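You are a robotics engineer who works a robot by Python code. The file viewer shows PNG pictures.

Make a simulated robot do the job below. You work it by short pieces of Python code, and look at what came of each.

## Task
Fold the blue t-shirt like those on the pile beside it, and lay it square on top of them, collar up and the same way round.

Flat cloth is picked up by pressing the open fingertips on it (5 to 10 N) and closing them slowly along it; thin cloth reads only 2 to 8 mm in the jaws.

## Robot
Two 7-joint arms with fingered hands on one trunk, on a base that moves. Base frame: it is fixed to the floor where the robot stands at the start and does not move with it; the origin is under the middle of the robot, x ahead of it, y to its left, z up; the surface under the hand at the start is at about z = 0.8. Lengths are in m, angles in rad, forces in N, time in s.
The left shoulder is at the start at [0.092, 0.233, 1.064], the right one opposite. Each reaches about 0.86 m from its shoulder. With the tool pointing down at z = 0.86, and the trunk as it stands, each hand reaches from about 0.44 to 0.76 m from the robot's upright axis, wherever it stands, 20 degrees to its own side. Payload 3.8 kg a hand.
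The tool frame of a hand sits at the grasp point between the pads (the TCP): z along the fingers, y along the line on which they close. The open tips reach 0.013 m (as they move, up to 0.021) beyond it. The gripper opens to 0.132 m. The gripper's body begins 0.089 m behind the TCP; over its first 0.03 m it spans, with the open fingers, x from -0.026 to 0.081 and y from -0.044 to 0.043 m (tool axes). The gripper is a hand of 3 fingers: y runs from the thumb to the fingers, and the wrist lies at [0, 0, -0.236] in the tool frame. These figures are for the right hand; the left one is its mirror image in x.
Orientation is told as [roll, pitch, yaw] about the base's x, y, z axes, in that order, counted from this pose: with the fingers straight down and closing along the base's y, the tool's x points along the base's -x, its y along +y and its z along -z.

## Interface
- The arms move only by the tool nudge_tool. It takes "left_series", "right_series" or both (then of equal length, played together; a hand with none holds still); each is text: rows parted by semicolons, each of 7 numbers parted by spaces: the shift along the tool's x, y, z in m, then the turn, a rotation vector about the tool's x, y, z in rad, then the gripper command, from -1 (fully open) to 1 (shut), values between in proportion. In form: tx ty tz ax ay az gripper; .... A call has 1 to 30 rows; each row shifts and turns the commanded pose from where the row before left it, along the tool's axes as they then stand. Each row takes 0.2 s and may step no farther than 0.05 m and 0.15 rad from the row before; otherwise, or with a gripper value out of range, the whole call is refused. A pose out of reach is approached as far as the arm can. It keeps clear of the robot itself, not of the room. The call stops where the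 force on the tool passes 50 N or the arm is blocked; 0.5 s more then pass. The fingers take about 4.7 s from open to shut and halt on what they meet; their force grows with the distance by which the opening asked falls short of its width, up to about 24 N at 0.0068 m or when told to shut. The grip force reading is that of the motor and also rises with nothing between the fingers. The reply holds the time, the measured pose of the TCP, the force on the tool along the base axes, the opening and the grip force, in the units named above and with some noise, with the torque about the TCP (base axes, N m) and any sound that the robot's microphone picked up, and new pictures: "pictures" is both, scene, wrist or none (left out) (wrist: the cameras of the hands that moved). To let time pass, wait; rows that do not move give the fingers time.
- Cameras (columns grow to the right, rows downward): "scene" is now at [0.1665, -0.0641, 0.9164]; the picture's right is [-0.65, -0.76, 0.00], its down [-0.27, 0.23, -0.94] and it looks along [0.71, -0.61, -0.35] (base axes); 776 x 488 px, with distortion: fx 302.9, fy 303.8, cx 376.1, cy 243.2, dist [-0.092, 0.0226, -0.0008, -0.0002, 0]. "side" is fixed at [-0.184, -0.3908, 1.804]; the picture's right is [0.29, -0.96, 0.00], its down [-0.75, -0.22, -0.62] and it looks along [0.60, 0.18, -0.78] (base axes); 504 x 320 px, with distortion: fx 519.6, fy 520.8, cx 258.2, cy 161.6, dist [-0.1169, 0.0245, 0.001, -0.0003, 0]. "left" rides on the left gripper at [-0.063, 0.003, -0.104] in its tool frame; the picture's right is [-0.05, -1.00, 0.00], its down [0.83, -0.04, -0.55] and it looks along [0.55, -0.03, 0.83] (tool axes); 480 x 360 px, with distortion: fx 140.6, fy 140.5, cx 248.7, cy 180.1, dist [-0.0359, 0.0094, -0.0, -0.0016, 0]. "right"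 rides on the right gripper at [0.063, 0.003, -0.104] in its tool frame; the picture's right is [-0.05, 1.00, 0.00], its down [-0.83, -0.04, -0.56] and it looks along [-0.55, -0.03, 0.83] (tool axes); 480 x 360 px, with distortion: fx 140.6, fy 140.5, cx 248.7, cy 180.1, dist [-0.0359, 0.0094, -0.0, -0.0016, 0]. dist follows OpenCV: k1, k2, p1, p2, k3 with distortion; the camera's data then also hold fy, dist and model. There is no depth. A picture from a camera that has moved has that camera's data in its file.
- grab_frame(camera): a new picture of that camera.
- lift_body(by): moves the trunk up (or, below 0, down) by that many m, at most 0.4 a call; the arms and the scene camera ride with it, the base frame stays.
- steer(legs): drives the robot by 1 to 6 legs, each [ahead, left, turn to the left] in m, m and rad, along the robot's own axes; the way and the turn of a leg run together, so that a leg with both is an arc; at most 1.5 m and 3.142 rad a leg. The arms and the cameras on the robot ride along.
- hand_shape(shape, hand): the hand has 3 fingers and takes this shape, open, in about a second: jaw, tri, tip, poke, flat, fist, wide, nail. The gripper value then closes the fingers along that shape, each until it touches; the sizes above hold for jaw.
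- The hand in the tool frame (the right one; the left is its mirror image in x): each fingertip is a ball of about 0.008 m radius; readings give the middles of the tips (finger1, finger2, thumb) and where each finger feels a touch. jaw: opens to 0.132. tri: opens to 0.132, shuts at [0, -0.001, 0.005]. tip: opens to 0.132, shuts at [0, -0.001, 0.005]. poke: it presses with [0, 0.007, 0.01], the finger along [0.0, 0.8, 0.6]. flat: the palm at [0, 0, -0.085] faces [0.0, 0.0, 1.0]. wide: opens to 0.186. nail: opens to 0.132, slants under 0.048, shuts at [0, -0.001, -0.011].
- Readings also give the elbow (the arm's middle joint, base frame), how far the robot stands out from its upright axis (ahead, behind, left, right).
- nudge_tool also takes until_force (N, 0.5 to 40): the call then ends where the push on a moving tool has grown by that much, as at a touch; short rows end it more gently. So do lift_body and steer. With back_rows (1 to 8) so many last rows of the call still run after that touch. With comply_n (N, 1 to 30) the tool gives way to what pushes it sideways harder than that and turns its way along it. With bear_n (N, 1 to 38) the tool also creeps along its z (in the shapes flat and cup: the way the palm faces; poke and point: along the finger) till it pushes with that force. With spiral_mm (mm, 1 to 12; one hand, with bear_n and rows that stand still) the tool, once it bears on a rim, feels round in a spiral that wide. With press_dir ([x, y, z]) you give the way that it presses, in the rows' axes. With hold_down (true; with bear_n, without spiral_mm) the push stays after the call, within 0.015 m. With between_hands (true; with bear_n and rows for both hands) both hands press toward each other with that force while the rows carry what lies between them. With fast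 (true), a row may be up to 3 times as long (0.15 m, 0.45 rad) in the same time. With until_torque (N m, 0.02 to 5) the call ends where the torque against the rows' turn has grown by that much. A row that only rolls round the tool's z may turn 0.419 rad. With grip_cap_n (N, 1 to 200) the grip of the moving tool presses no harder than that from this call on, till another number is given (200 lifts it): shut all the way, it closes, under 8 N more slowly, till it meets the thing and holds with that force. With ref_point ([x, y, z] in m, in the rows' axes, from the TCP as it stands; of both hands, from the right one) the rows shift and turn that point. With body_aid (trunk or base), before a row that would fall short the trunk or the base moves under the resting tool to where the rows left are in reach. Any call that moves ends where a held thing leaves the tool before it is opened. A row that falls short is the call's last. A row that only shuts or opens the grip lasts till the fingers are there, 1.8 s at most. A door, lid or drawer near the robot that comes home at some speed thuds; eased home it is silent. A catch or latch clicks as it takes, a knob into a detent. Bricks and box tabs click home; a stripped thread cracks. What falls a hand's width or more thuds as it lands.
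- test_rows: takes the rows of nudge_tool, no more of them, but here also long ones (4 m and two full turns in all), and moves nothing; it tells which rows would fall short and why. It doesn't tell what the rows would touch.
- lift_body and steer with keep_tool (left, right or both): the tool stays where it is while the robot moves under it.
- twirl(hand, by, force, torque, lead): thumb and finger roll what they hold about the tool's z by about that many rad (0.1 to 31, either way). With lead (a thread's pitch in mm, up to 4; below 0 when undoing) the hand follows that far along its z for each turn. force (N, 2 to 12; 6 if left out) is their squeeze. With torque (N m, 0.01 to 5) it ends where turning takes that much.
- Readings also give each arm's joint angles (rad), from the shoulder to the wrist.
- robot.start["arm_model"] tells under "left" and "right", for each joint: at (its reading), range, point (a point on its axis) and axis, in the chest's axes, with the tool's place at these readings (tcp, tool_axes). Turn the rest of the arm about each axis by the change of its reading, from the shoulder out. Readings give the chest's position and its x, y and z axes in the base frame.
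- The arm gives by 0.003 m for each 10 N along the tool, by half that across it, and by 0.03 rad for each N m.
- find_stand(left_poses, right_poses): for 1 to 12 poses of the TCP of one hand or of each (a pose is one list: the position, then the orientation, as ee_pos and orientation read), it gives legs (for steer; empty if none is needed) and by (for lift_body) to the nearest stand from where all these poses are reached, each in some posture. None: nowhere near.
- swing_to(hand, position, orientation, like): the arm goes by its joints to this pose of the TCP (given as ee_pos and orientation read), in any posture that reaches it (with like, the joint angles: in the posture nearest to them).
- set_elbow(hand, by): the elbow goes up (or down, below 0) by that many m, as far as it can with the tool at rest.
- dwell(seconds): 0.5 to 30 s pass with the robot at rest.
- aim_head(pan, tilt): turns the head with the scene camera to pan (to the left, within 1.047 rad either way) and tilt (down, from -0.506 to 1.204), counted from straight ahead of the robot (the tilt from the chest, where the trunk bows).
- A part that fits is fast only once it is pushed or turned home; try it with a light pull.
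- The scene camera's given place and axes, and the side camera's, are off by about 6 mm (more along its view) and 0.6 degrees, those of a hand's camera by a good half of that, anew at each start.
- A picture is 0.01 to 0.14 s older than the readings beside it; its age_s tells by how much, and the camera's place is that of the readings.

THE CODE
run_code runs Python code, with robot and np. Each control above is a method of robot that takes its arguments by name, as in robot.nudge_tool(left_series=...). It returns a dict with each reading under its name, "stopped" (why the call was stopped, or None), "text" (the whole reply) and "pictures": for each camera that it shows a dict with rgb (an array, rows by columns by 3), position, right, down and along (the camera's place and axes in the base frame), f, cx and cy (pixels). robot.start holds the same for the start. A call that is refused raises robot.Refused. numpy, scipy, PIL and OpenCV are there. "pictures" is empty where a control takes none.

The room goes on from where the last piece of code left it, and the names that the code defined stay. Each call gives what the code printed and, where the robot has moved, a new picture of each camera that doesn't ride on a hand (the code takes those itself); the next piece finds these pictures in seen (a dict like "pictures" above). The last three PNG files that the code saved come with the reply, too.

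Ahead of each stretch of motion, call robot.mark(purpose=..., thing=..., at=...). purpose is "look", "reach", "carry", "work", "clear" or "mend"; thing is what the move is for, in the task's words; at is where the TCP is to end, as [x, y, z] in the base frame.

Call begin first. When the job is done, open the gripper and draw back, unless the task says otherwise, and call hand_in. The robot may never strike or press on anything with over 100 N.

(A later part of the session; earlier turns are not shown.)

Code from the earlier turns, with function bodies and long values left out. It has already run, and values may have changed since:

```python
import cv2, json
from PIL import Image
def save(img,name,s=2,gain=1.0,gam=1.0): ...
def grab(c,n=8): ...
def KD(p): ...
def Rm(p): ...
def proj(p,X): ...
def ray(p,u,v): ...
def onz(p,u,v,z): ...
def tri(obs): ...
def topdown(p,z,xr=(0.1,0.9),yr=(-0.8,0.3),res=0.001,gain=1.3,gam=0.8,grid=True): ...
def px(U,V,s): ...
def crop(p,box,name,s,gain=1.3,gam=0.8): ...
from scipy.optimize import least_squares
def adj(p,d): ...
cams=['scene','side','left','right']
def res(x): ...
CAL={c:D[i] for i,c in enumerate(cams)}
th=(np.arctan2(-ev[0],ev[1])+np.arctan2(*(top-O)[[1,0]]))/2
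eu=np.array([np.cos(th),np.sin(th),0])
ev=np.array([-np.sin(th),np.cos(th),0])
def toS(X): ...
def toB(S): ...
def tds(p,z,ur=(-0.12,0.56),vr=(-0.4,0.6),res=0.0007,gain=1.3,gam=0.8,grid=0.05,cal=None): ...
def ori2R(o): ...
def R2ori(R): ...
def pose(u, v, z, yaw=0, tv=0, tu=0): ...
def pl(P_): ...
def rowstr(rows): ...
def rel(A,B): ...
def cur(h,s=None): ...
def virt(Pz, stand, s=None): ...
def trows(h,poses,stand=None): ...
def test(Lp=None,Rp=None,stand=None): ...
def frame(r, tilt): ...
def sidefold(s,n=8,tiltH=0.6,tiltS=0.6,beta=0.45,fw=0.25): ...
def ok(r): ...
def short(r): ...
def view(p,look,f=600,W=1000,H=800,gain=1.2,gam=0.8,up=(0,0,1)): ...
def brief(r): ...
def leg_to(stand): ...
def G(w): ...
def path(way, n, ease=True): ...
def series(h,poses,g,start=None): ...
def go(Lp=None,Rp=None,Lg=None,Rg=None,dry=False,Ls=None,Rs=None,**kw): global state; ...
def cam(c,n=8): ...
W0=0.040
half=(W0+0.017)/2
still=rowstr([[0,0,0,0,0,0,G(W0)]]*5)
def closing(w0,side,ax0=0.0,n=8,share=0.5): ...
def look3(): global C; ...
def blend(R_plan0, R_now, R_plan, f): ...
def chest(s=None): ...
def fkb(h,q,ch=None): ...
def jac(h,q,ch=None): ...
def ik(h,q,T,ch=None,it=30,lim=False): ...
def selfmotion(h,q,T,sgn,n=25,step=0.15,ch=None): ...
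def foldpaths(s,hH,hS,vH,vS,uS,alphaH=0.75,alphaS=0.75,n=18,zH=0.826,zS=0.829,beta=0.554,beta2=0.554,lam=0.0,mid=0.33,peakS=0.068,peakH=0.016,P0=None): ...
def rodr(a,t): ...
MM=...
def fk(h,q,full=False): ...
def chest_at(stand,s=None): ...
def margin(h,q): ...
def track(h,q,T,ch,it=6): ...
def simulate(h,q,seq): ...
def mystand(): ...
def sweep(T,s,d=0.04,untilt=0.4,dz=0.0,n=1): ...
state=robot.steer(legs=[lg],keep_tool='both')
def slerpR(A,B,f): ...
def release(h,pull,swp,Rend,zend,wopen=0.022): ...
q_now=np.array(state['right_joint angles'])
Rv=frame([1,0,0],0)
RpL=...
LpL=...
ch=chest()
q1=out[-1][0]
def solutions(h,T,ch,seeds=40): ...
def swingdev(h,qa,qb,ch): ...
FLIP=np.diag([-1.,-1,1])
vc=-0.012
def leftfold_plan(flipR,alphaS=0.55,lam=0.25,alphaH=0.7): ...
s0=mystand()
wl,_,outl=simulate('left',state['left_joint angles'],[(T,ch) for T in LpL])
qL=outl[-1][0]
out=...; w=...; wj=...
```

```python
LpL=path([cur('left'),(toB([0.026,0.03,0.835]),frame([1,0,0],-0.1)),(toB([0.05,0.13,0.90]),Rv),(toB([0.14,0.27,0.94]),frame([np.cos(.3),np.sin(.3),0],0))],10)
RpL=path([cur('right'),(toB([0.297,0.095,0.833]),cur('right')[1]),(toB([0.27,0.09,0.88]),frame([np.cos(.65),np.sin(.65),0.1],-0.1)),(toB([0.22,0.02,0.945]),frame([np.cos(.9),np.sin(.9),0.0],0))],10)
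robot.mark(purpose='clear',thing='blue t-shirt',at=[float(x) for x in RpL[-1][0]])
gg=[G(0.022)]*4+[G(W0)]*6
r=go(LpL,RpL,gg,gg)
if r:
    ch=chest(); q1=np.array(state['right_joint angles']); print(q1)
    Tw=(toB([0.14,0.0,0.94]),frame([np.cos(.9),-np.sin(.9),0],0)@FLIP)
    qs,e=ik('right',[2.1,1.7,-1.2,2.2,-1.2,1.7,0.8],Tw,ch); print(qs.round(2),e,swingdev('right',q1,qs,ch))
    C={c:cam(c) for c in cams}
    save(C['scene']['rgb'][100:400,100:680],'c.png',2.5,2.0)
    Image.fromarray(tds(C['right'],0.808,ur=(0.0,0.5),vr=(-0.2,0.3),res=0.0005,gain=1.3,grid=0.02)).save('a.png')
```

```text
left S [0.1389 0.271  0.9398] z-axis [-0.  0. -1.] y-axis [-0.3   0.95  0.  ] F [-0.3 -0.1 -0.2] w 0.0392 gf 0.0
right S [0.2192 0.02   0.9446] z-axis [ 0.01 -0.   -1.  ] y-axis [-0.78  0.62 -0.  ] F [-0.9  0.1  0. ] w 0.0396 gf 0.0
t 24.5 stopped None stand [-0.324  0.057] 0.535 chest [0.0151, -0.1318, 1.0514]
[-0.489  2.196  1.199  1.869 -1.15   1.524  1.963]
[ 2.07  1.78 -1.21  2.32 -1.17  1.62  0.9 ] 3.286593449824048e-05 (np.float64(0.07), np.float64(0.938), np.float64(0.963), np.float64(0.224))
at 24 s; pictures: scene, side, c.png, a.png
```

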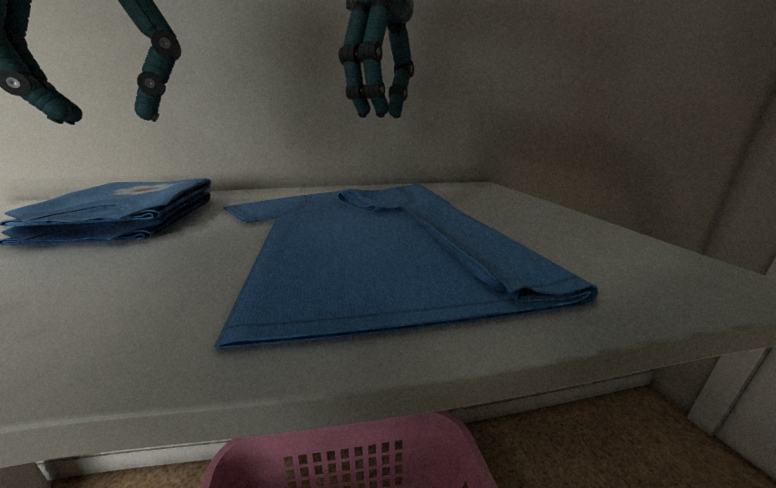

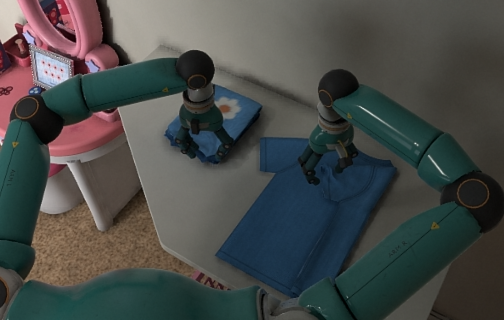

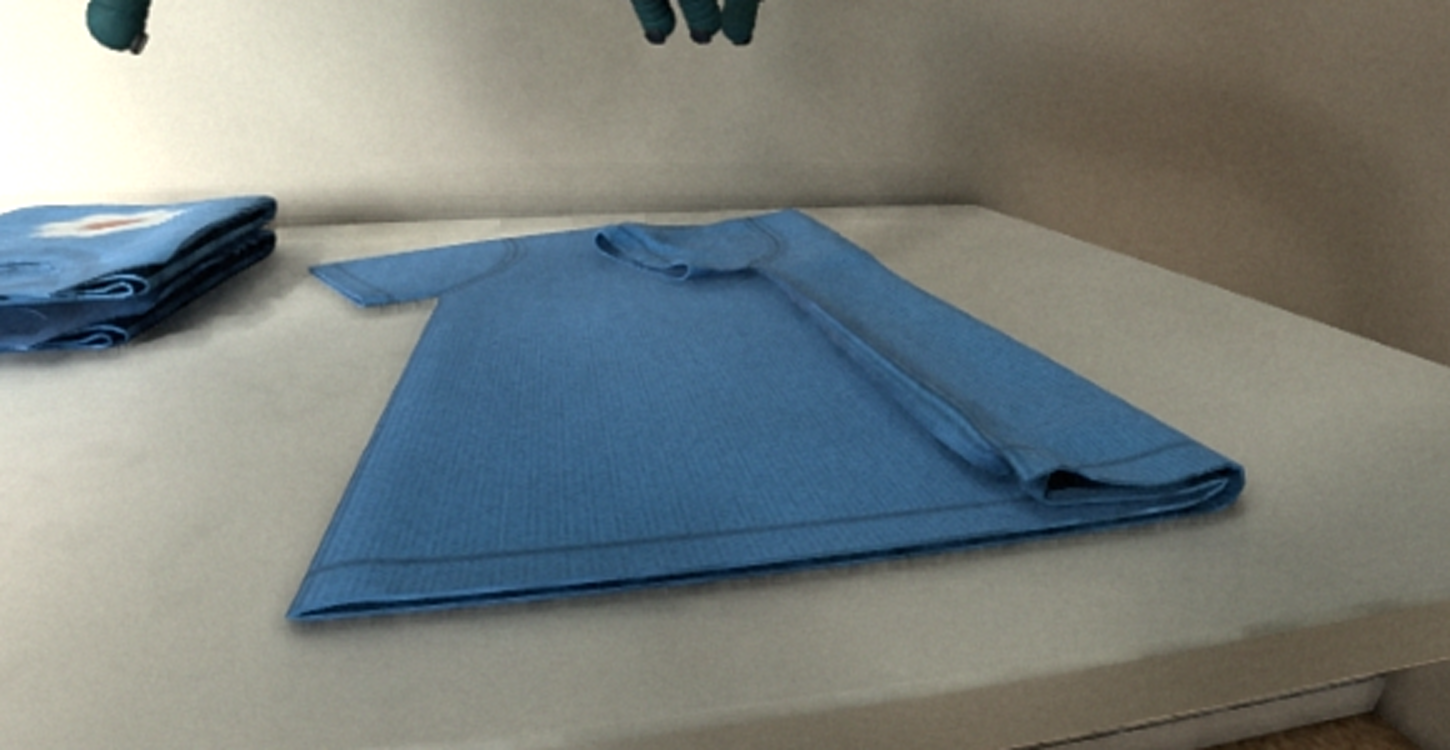

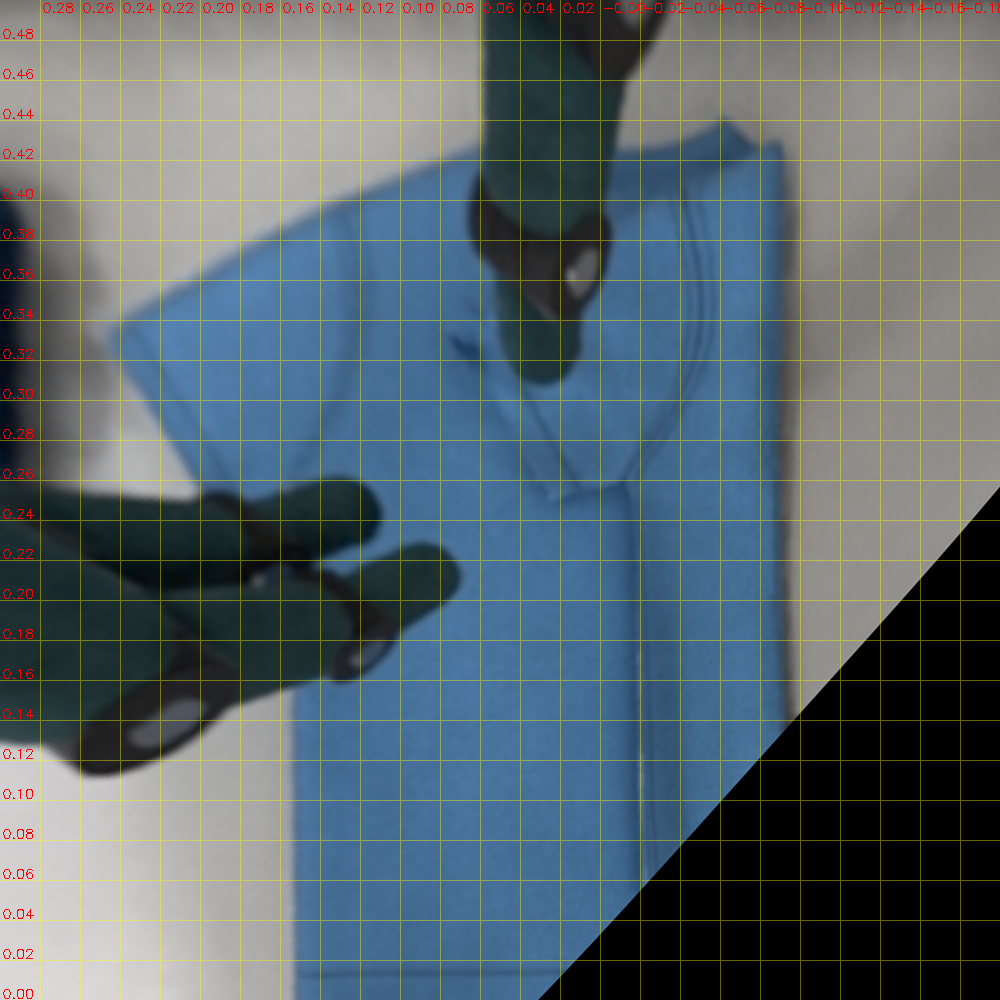

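```python
robot.mark(purpose='reach',thing='blue t-shirt, left sleeve and hem corner',at=[float(x) for x in toB([0.024,0.12,0.815])])
state=robot.swing_to(hand='right',position=[float(x) for x in Tw[0]],orientation=[float(x) for x in R2ori(Tw[1])],like=[float(x) for x in qs]); brief(state)
print(state['right_joint angles'],state['left_joint angles'])
s0=mystand(); H,S_=leftfold_plan(1)
sN=np.array([-0.32,-0.03,-0.2]); chs=[chest_at(s0+(sN-s0)*f) for f in np.linspace(0,1,7)]
for h,T in (('right',H),('left',S_)):
    seq=[(cur(h),c) for c in chs]+[(x,chs[-1]) for x in path([cur(h),T[0]],4)]+[(x,chs[-1]) for x in T]
    w,wj,out=simulate(h,state[h+'_joint angles'],seq); print(h,w,wj,out[6][0].round(2),out[-1][0].round(2))
print(leg_to(sN))
```

```text
left S [0.1395 0.2702 0.9396] z-axis [ 0.  0. -1.] y-axis [-0.3   0.95  0.  ] F [-0.1  0.2 -0.1] w 0.0392 gf 0.0
right S [1.403e-01 1.000e-04 9.400e-01] z-axis [ 0.  0. -1.] y-axis [-0.78 -0.62 -0.  ] F [-0.9 -0.1 -0.2] w 0.0396 gf 0.1
t 30.0 stopped None stand [-0.324  0.057] 0.535 chest [0.0151, -0.1318, 1.0507]
[1.967, 1.777, -1.086, 2.313, -1.164, 1.639, 0.906] [2.288, 0.574, -1.323, 1.389, -1.332, 1.656, -0.473]
right 0.20048932140740083 (0, 4) [ 2.42  0.44 -1.41  1.42 -1.22  1.55  0.62] [ 2.22  0.61 -1.48  2.06 -1.48  1.27  0.15]
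left 0.3686583087882649 (6, 6) [ 2.24  1.97 -1.5   2.14 -1.24  1.64 -0.41] [ 2.2   0.65 -1.63  1.24 -1.49  1.39 -0.91]
[-0.04135971289393087, -0.0768677949960375, -0.7354259805007906]
at 30 s; pictures: scene, side
```

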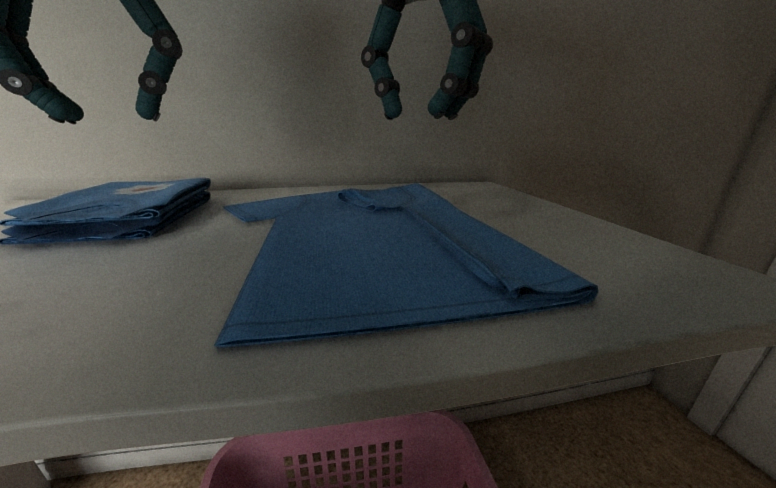

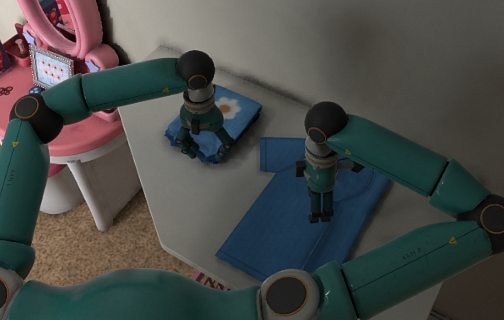

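```python
state=robot.steer(legs=[leg_to(sN)],keep_tool='both'); brief(state)
print(state['right_joint angles'],state['left_joint angles'])
robot.mark(purpose='look',thing='blue t-shirt',at=[float(x) for x in cur('right')[0]])
state=robot.aim_head(pan=0.45,tilt=0.358)
C={c:cam(c) for c in cams}
Image.fromarray(tds(C['left'],0.8036,ur=(-0.05,0.45),vr=(-0.15,0.35),res=0.0005,gain=1.2,grid=0.02)).save('a.png')
Image.fromarray(tds(C['side'],0.8036,ur=(-0.06,0.52),vr=(-0.25,0.35),res=0.0006,gain=1.6)).save('b.png')
Image.fromarray(tds(C['scene'],0.8036,ur=(-0.06,0.52),vr=(-0.25,0.35),res=0.0006,gain=2)).save('c.png')
```

```text
left S [0.1411 0.269  0.9398] z-axis [ 0. -0. -1.] y-axis [-0.29  0.96 -0.  ] F [0.1 0.2 0.1] w 0.0392 gf 0.0
right S [ 0.1408 -0.0011  0.94  ] z-axis [-0. -0. -1.] y-axis [-0.79 -0.62  0.  ] F [-0.6  0.6  0.1] w 0.0396 gf 0.1
t 36.5 stopped None stand [-0.35  -0.017] -0.208 chest [-0.0348, -0.236, 1.0499]
[2.288, 0.382, -1.234, 1.276, -1.396, 1.714, 0.543] [2.016, 1.878, -1.276, 2.023, -1.243, 1.641, -0.433]
at 38 s; pictures: scene, side, a.png, b.png, c.png
```

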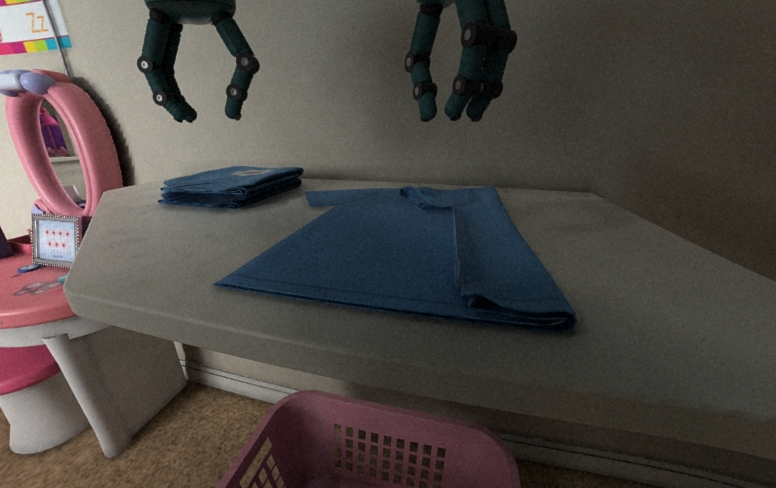

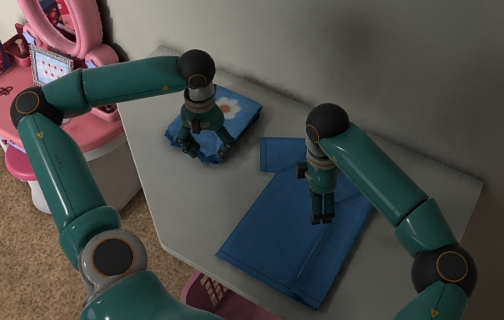

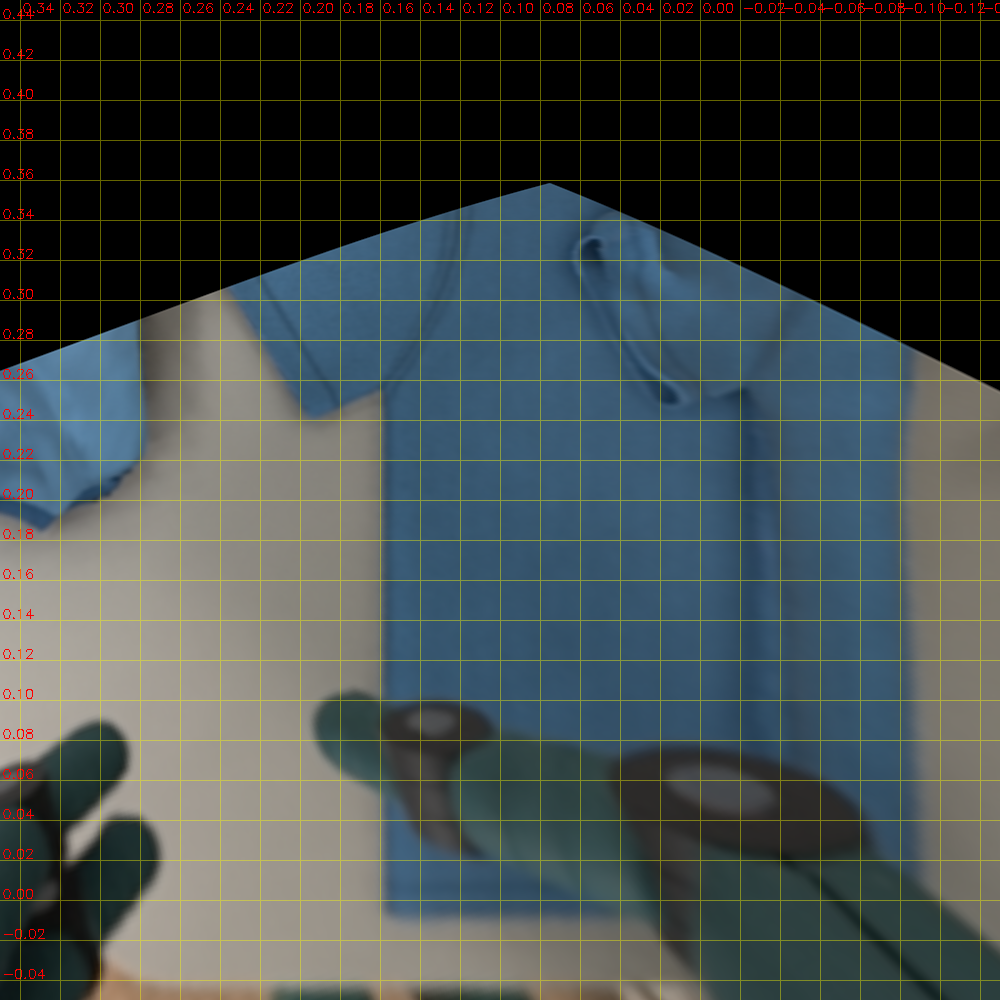

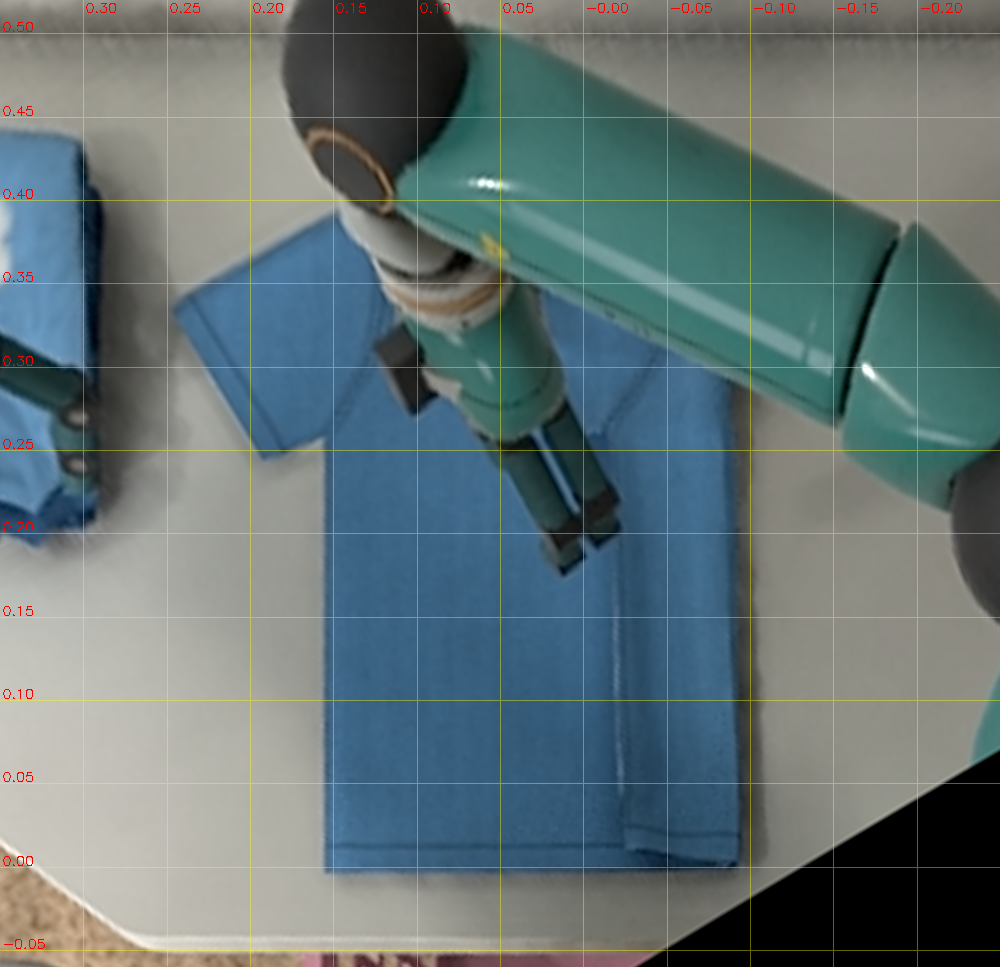

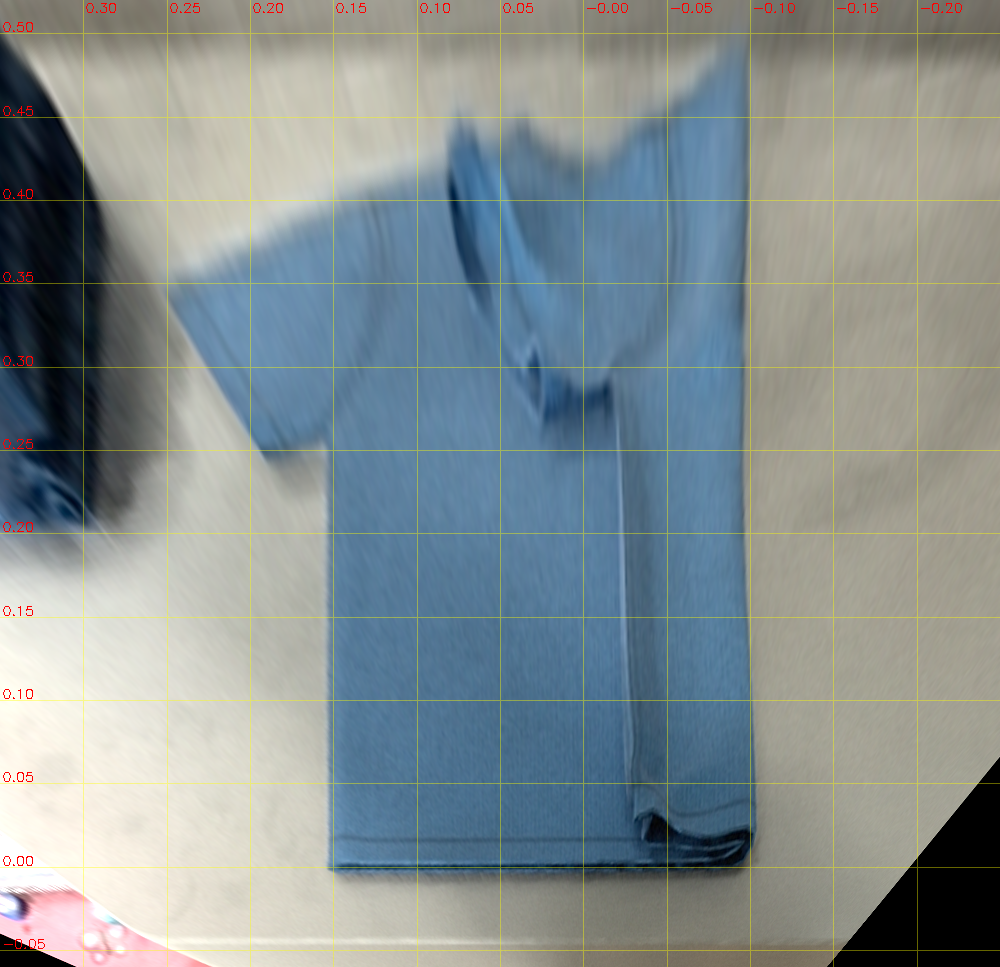

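```python
def leg_to(stand):
    x,y,hd=state['robot x, y, heading']; b=toB([stand[0],stand[1],0]); d=b[:2]-[x,y]
    t_=th+stand[2]-hd; m=hd+t_/2; k=1/np.sinc(t_/2/np.pi)
    c,s_=np.cos(m),np.sin(m)
    return [float(k*(c*d[0]+s_*d[1])),float(k*(-s_*d[0]+c*d[1])),float(t_)]
s=1
rS=np.array([0.857,0.515,0]); nS=np.array([-0.515,0.857,0])
cuff=np.array([0.335,0.247,0])*0.6+np.array([0.244,0.192,0])*0.4
gS=cuff-nS*(0.007+half); gH=np.array([0.023,0.1545-0.008-half,0]); print(gS,gH)
RS=frame(rS,0); RH=frame([1,0,0],0)@FLIP
Lp=path([cur('left'),(toB(gS+[-0.04,0.015,0.90]),RS),(toB(gS+[0,0,0.86]),RS)],10)
Rp=path([cur('right'),(toB(gH+[0.025,-0.025,0.895]),slerpR(cur('right')[1],RH,0.8)),(toB(gH+[0,0,0.86]),RH)],10)
H,S_=leftfold_plan(1)
print(short(test(Lp=Lp+S_[1:],Rp=Rp+H[1:])))
for h,T in (('right',Rp+H[1:]),('left',Lp+S_[1:])):
    w,wj,out=simulate(h,state[h+'_joint angles'],[(x,chest()) for x in T]); print(h,w,wj,out[9][0].round(2),out[-1][0].round(2))
```

```text
[0.3168825 0.1945765 0.       ] [0.023 0.118 0.   ]
OK
right 0.3543599616130655 (0, 6) [ 2.4   0.12 -1.45  1.42 -1.3   1.42  0.  ] [ 2.21  0.62 -1.49  1.97 -1.45  1.28  0.03]
left 0.3597068138292545 (1, 6) [ 2.07  1.29 -1.56  1.3  -1.33  1.48 -0.38] [ 2.18  0.57 -1.62  1.03 -1.48  1.4  -1.04]
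at 38 s; pictures: scene, side
```

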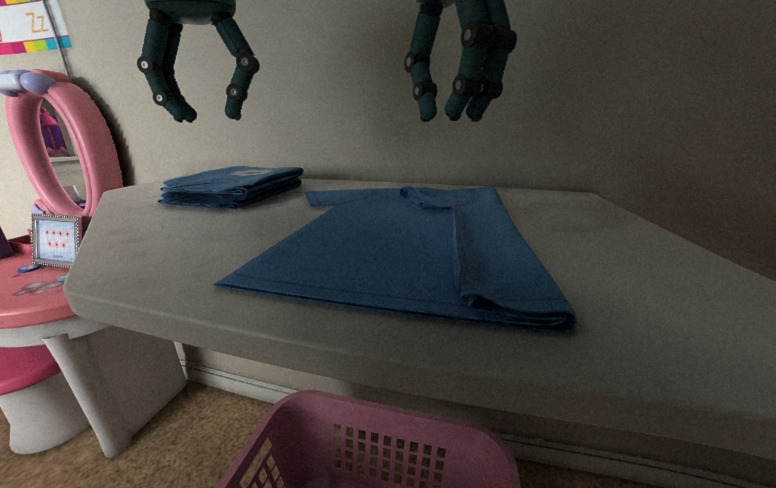

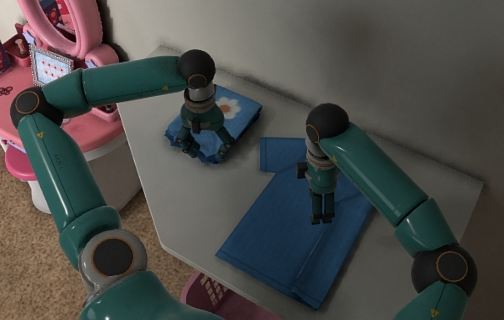

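```python
robot.mark(purpose='reach',thing='blue t-shirt, left sleeve and hem corner',at=[float(x) for x in toB(gS+[0,0,0.816])])
r=go(Lp,Rp,G(W0),G(W0))
print(state['right_joint angles'],state['left_joint angles'])
C={c:cam(c) for c in cams}
def mark_tips(im,h,target,ur,vr,res,w=W0):
    p_,R_=target
    for t_ in ([0.012,w/2+0.008,0],[-0.012,w/2+0.008,0],[0,-w/2-0.009,0]):
        a=toS(p_+R_@np.array(t_)); cv2.circle(im,(int((vr[1]-a[1])/res),int((ur[1]-a[0])/res)),4,(255,0,0),-1)
    return im
ur,vr=(-0.06,0.14),(0.0,0.25)
Image.fromarray(mark_tips(tds(C['right'],0.8036,ur=ur,vr=vr,res=0.0003,grid=0.02,gain=1.1),'right',Rp[-1],ur,vr,0.0003)).save('a.png')
ur,vr=(0.18,0.44),(0.02,0.32)
Image.fromarray(mark_tips(tds(C['left'],0.8036,ur=ur,vr=vr,res=0.0003,grid=0.02,gain=1.1),'left',Lp[-1],ur,vr,0.0003)).save('b.png')
```

```text
left S [0.3171 0.1945 0.8604] z-axis [-0.  0. -1.] y-axis [-0.52  0.86  0.  ] F [-0.1 -0.   0. ] w 0.0392 gf 0.1
right S [0.0231 0.118  0.8599] z-axis [ 0.  0. -1.] y-axis [-0. -1. -0.] F [-0.3  0.   0.1] w 0.0396 gf 0.0
t 40.7 stopped None stand [-0.35  -0.017] -0.208 chest [-0.035, -0.2363, 1.0499]
[2.241, 0.093, -1.272, 1.426, -1.494, 1.592, 0.04] [1.948, 1.281, -1.354, 1.297, -1.428, 1.564, -0.365]
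at 41 s; pictures: scene, side, a.png, b.png
```

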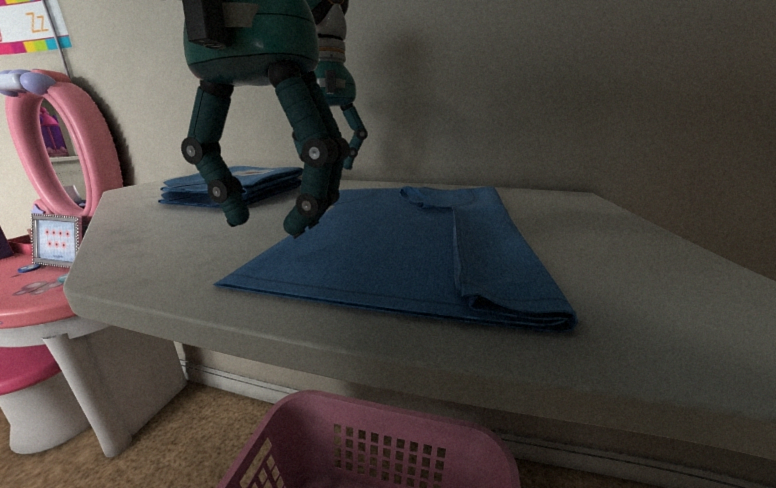

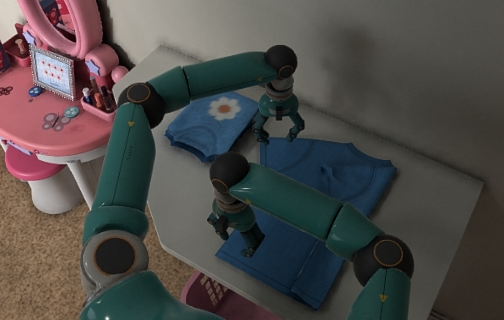

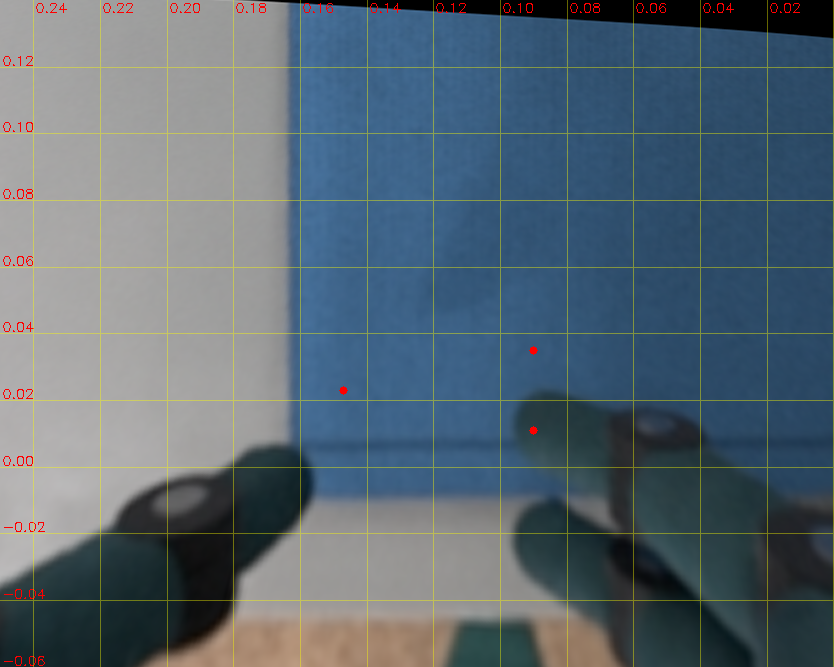

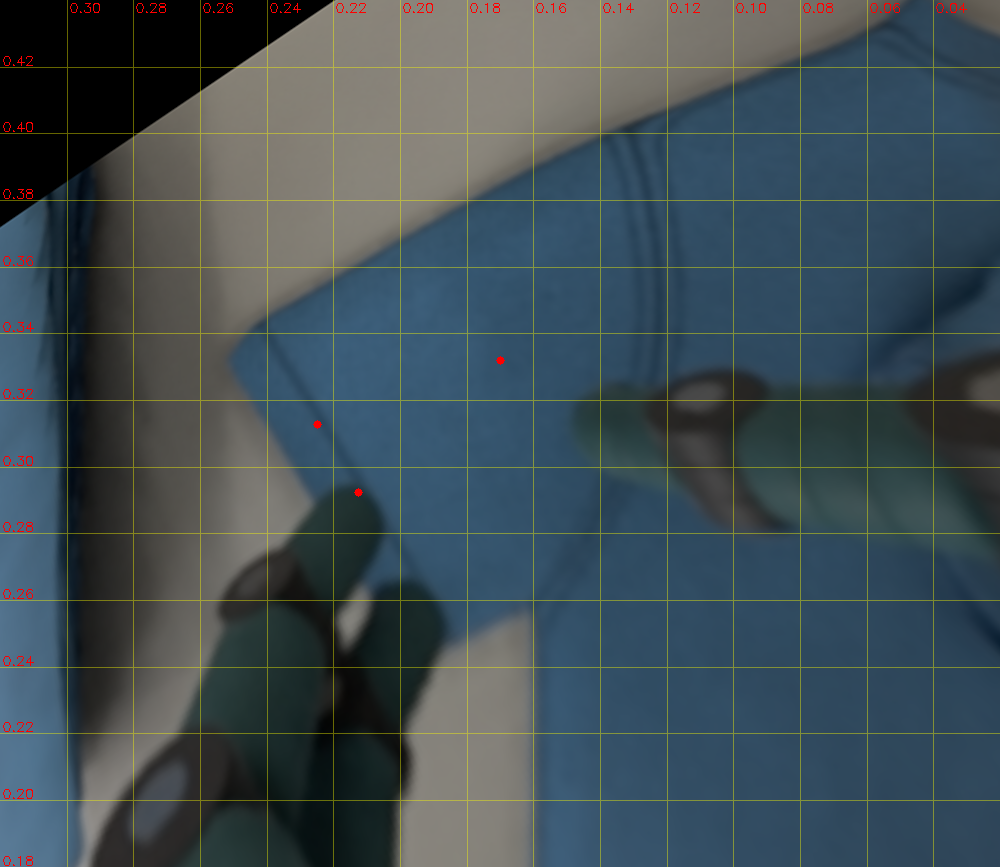

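```python
def tipsB(h,s=None):
    s=s or state; p_,R_=cur(h,s); return np.array(s[h+'_fingertips'])@R_.T+p_
def overlay(h,name,box=(190,120,310,200),sc=10):
    raw=grab(h,12); u0,v0,u1,v1=box
    im=np.clip((raw['rgb'][v0:v1,u0:u1]/255*1.8)**0.8*255,0,255).astype(np.uint8); im=cv2.resize(im,None,fx=sc,fy=sc,interpolation=cv2.INTER_CUBIC)
    for p,col in ((raw,(255,0,0)),(adj(raw,CAL[h]),(255,255,0))):
        for X in tipsB(h):
            uv=proj(p,X); d=(X-p['position'])@p['along']
            cv2.circle(im,(int((uv[0]-u0+0.5)*sc),int((uv[1]-v0+0.5)*sc)),int(0.008/d*p['f']*sc),col,1)
    Image.fromarray(im).save(name)
overlay('left','a.png'); overlay('right','b.png')
raw=grab('scene',12); im=np.clip((raw['rgb'][120:300,180:400]/255*2.2)**0.8*255,0,255).astype(np.uint8); im=cv2.resize(im,None,fx=6,fy=6,interpolation=cv2.INTER_CUBIC)
for p,col in ((raw,(255,0,0)),(adj(raw,CAL['scene']),(255,255,0))):
    for X in np.r_[tipsB('left'),tipsB('right')]:
        uv=proj(p,X); d=(X-p['position'])@p['along']; cv2.circle(im,(int((uv[0]-180+0.5)*6),int((uv[1]-120+0.5)*6)),int(0.008/d*p['f']*6),col,1)
Image.fromarray(im).save('c.png')
```

```text
at 41 s; pictures: a.png, b.png, c.png
```

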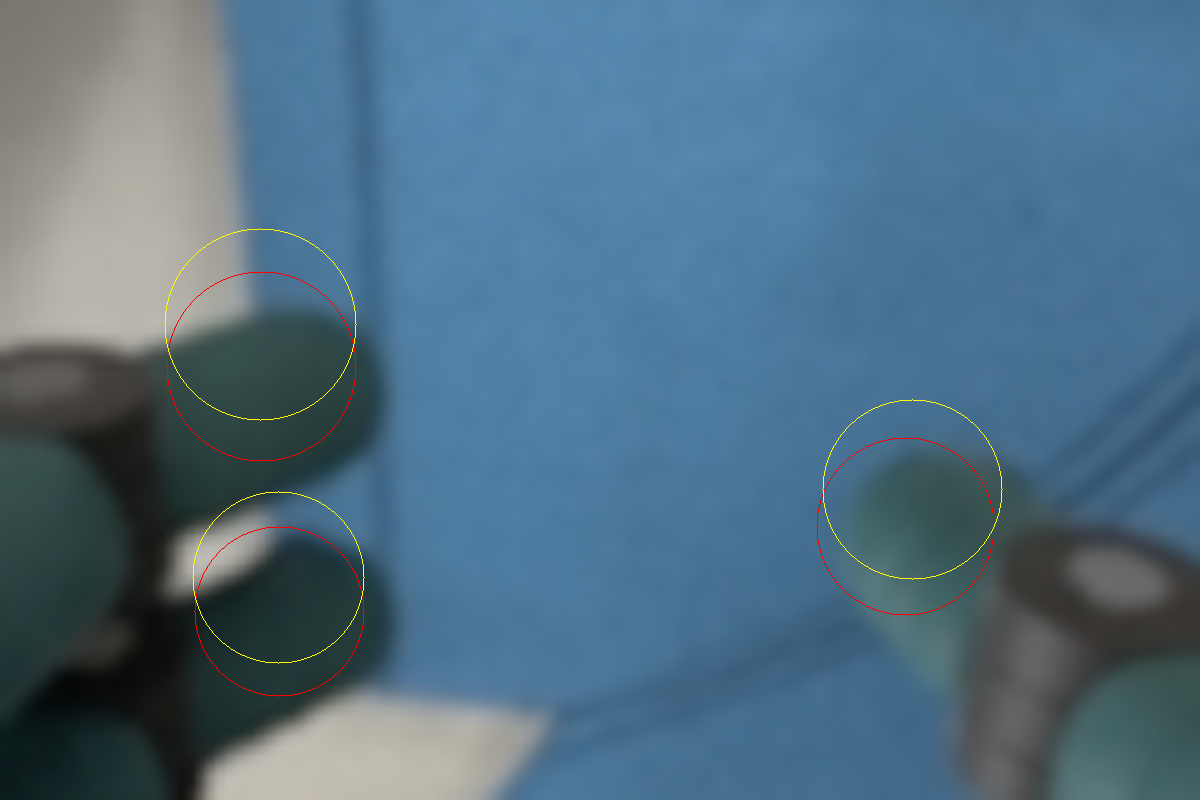

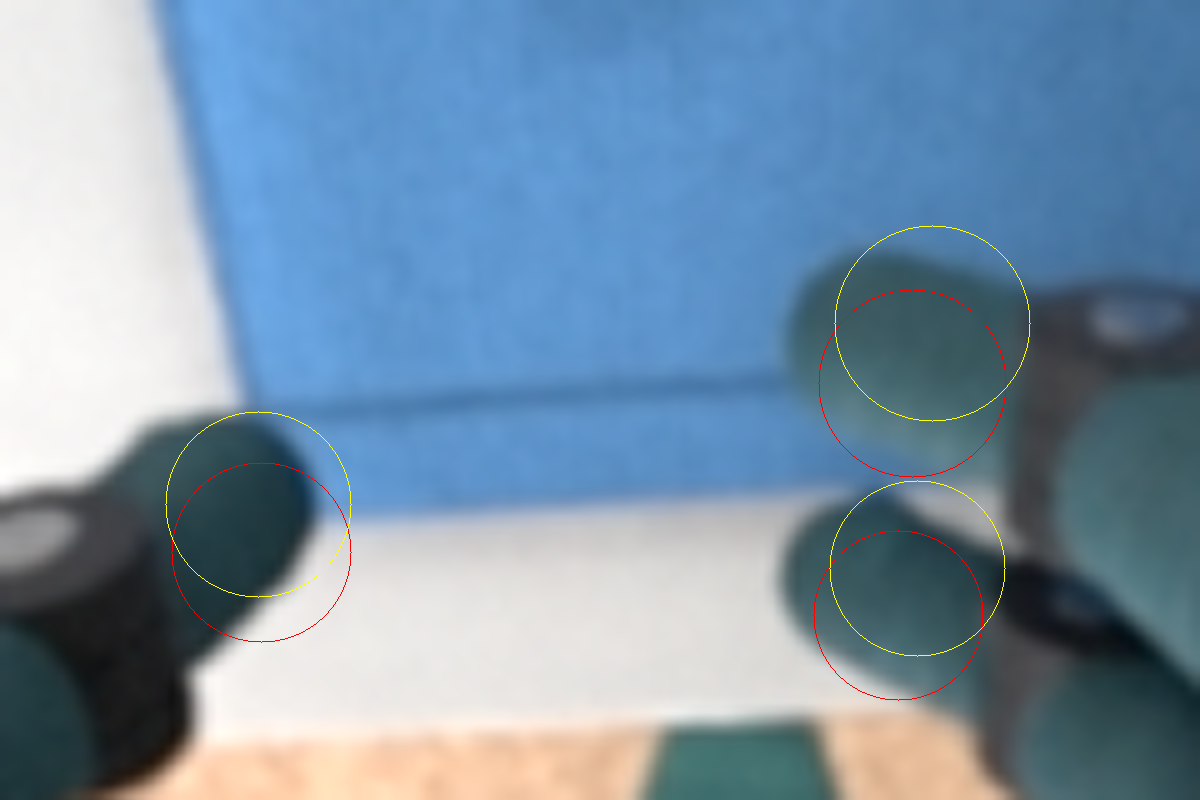

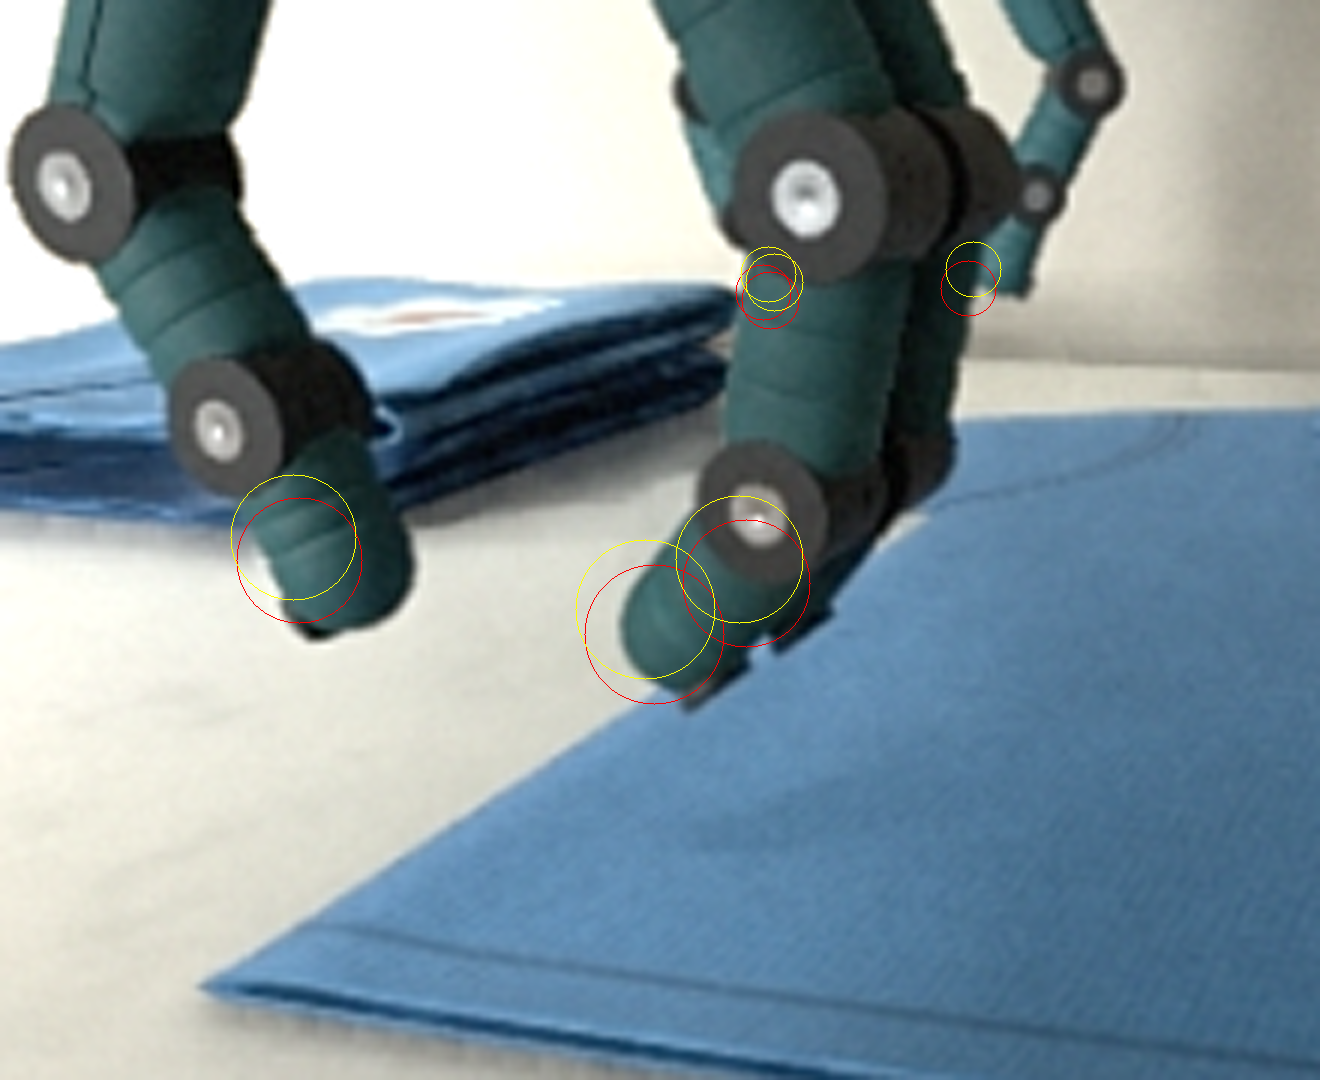

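```python
obs={'left':[(298,395),(315,617),(930,527)],'right':[(875,338),(862,573),(228,500)]}
for h in obs:
    raw=grab(h,2); T=tipsB(h)
    uv=np.array([(190+a/10-0.5,120+b/10-0.5) for a,b in obs[h]])
    pr=proj(raw,T); order=[int(np.argmin(np.linalg.norm(pr-x,axis=1))) for x in uv]; print(order)
    f=lambda d: np.r_[((proj(adj(raw,d),T[order])-uv)/0.5).ravel(),d/np.array([.003,.003,.002,.006,.006,.006])]
    sol=least_squares(f,np.zeros(6)); print(h,sol.x.round(4),sol.fun.round(1)); CAL[h]=sol.x
C={c:cam(c) for c in cams}
ur,vr=(-0.06,0.14),(0.0,0.25)
Image.fromarray(mark_tips(tds(C['right'],0.8036,ur=ur,vr=vr,res=0.0003,grid=0.02,gain=1.1),'right',Rp[-1],ur,vr,0.0003)).save('a.png')
ur,vr=(0.18,0.44),(0.02,0.32)
Image.fromarray(mark_tips(tds(C['left'],0.8036,ur=ur,vr=vr,res=0.0003,grid=0.02,gain=1.1),'left',Lp[-1],ur,vr,0.0003)).save('b.png')
```

```text
[0, 1, 2]
left [-0.0025 -0.0009 -0.0025  0.0011  0.0025 -0.0071] [ 0.1 -2.5 -0.1  1.1 -0.2  1.6 -0.8 -0.3 -1.2  0.2  0.4 -1.2]
[0, 1, 2]
right [ 0.0029  0.004  -0.0006  0.0019 -0.0019  0.0034] [-0.  -0.3  0.3 -0.3 -0.1  0.8  1.   1.3 -0.3  0.3 -0.3  0.6]
at 41 s; pictures: a.png, b.png
```

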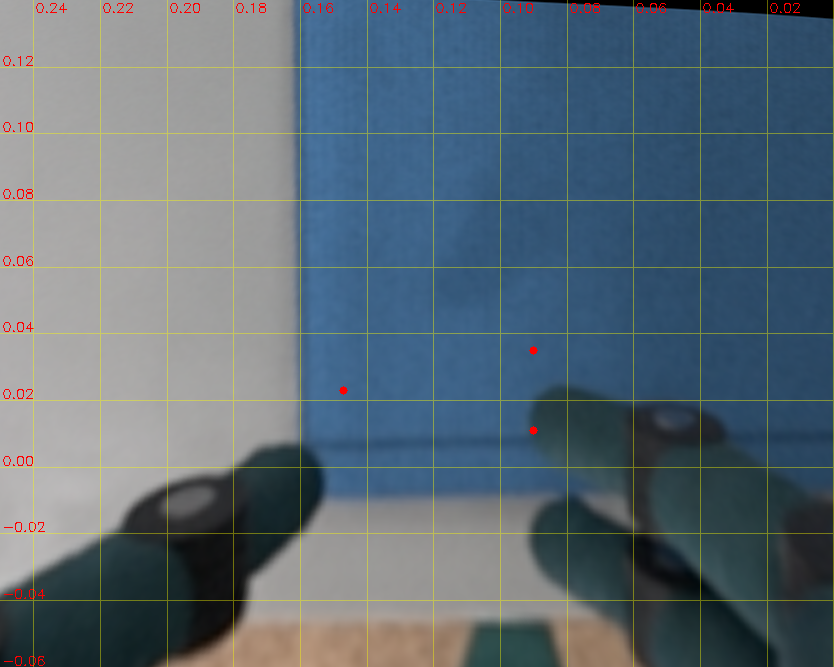

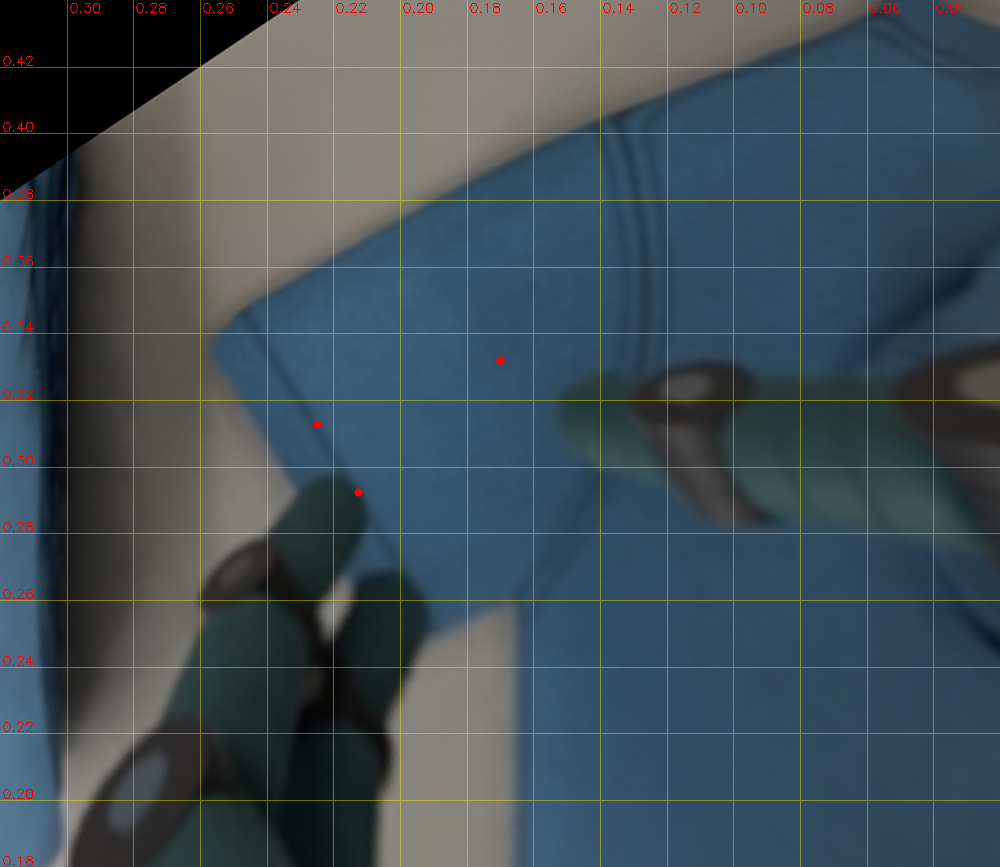

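```python
gH2=gH+[-0.006,0.009,0]; gS2=gS+0.010*nS+0.003*rS
RHt=RH@rodr(np.array([1.,0,0]),-0.03); RSt=RS@rodr(np.array([1.,0,0]),-0.025)
Lp=path([cur('left'),(toB(gS2+[0,0,0.822]),RSt)],4)
Rp=path([cur('right'),(toB(gH2+[0,0,0.821]),RHt)],4)
r=go(Lp,Rp,G(W0),G(W0))
state=robot.nudge_tool(left_series=still,right_series=still,bear_n=7); brief(state); print(state['left_moment'],state['right_moment'])
look3()
```

```text
left S [0.3137 0.2053 0.8218] z-axis [-0.    0.01 -1.  ] y-axis [-0.52  0.85  0.01] F [-0.1  0.1  0.2] w 0.0392 gf 0.1
right S [0.0176 0.1266 0.821 ] z-axis [ 0.   -0.03 -1.  ] y-axis [ 0.   -1.    0.03] F [-0.5  0.1  0.5] w 0.0396 gf 0.2
t 41.9 stopped None stand [-0.35  -0.017] -0.208 chest [-0.0349, -0.2362, 1.0499]
left S [0.3137 0.204  0.8155] z-axis [-0.01  0.02 -1.  ] y-axis [-0.51  0.86  0.02] F [-0.5  0.5  6.2] w 0.0406 gf 0.0
right S [0.017  0.1266 0.8195] z-axis [ 0.   -0.03 -1.  ] y-axis [ 0.   -1.    0.03] F [-0.4  0.1  9.1] w 0.0412 gf 0.0
t 43.5 stopped None stand [-0.35  -0.017] -0.208 chest [-0.0356, -0.2364, 1.0498]
[-0.01, -0.01, 0.0] [0.06, -0.19, 0.01]
at 44 s; pictures: scene, side, a.png, b.png, c.png
```

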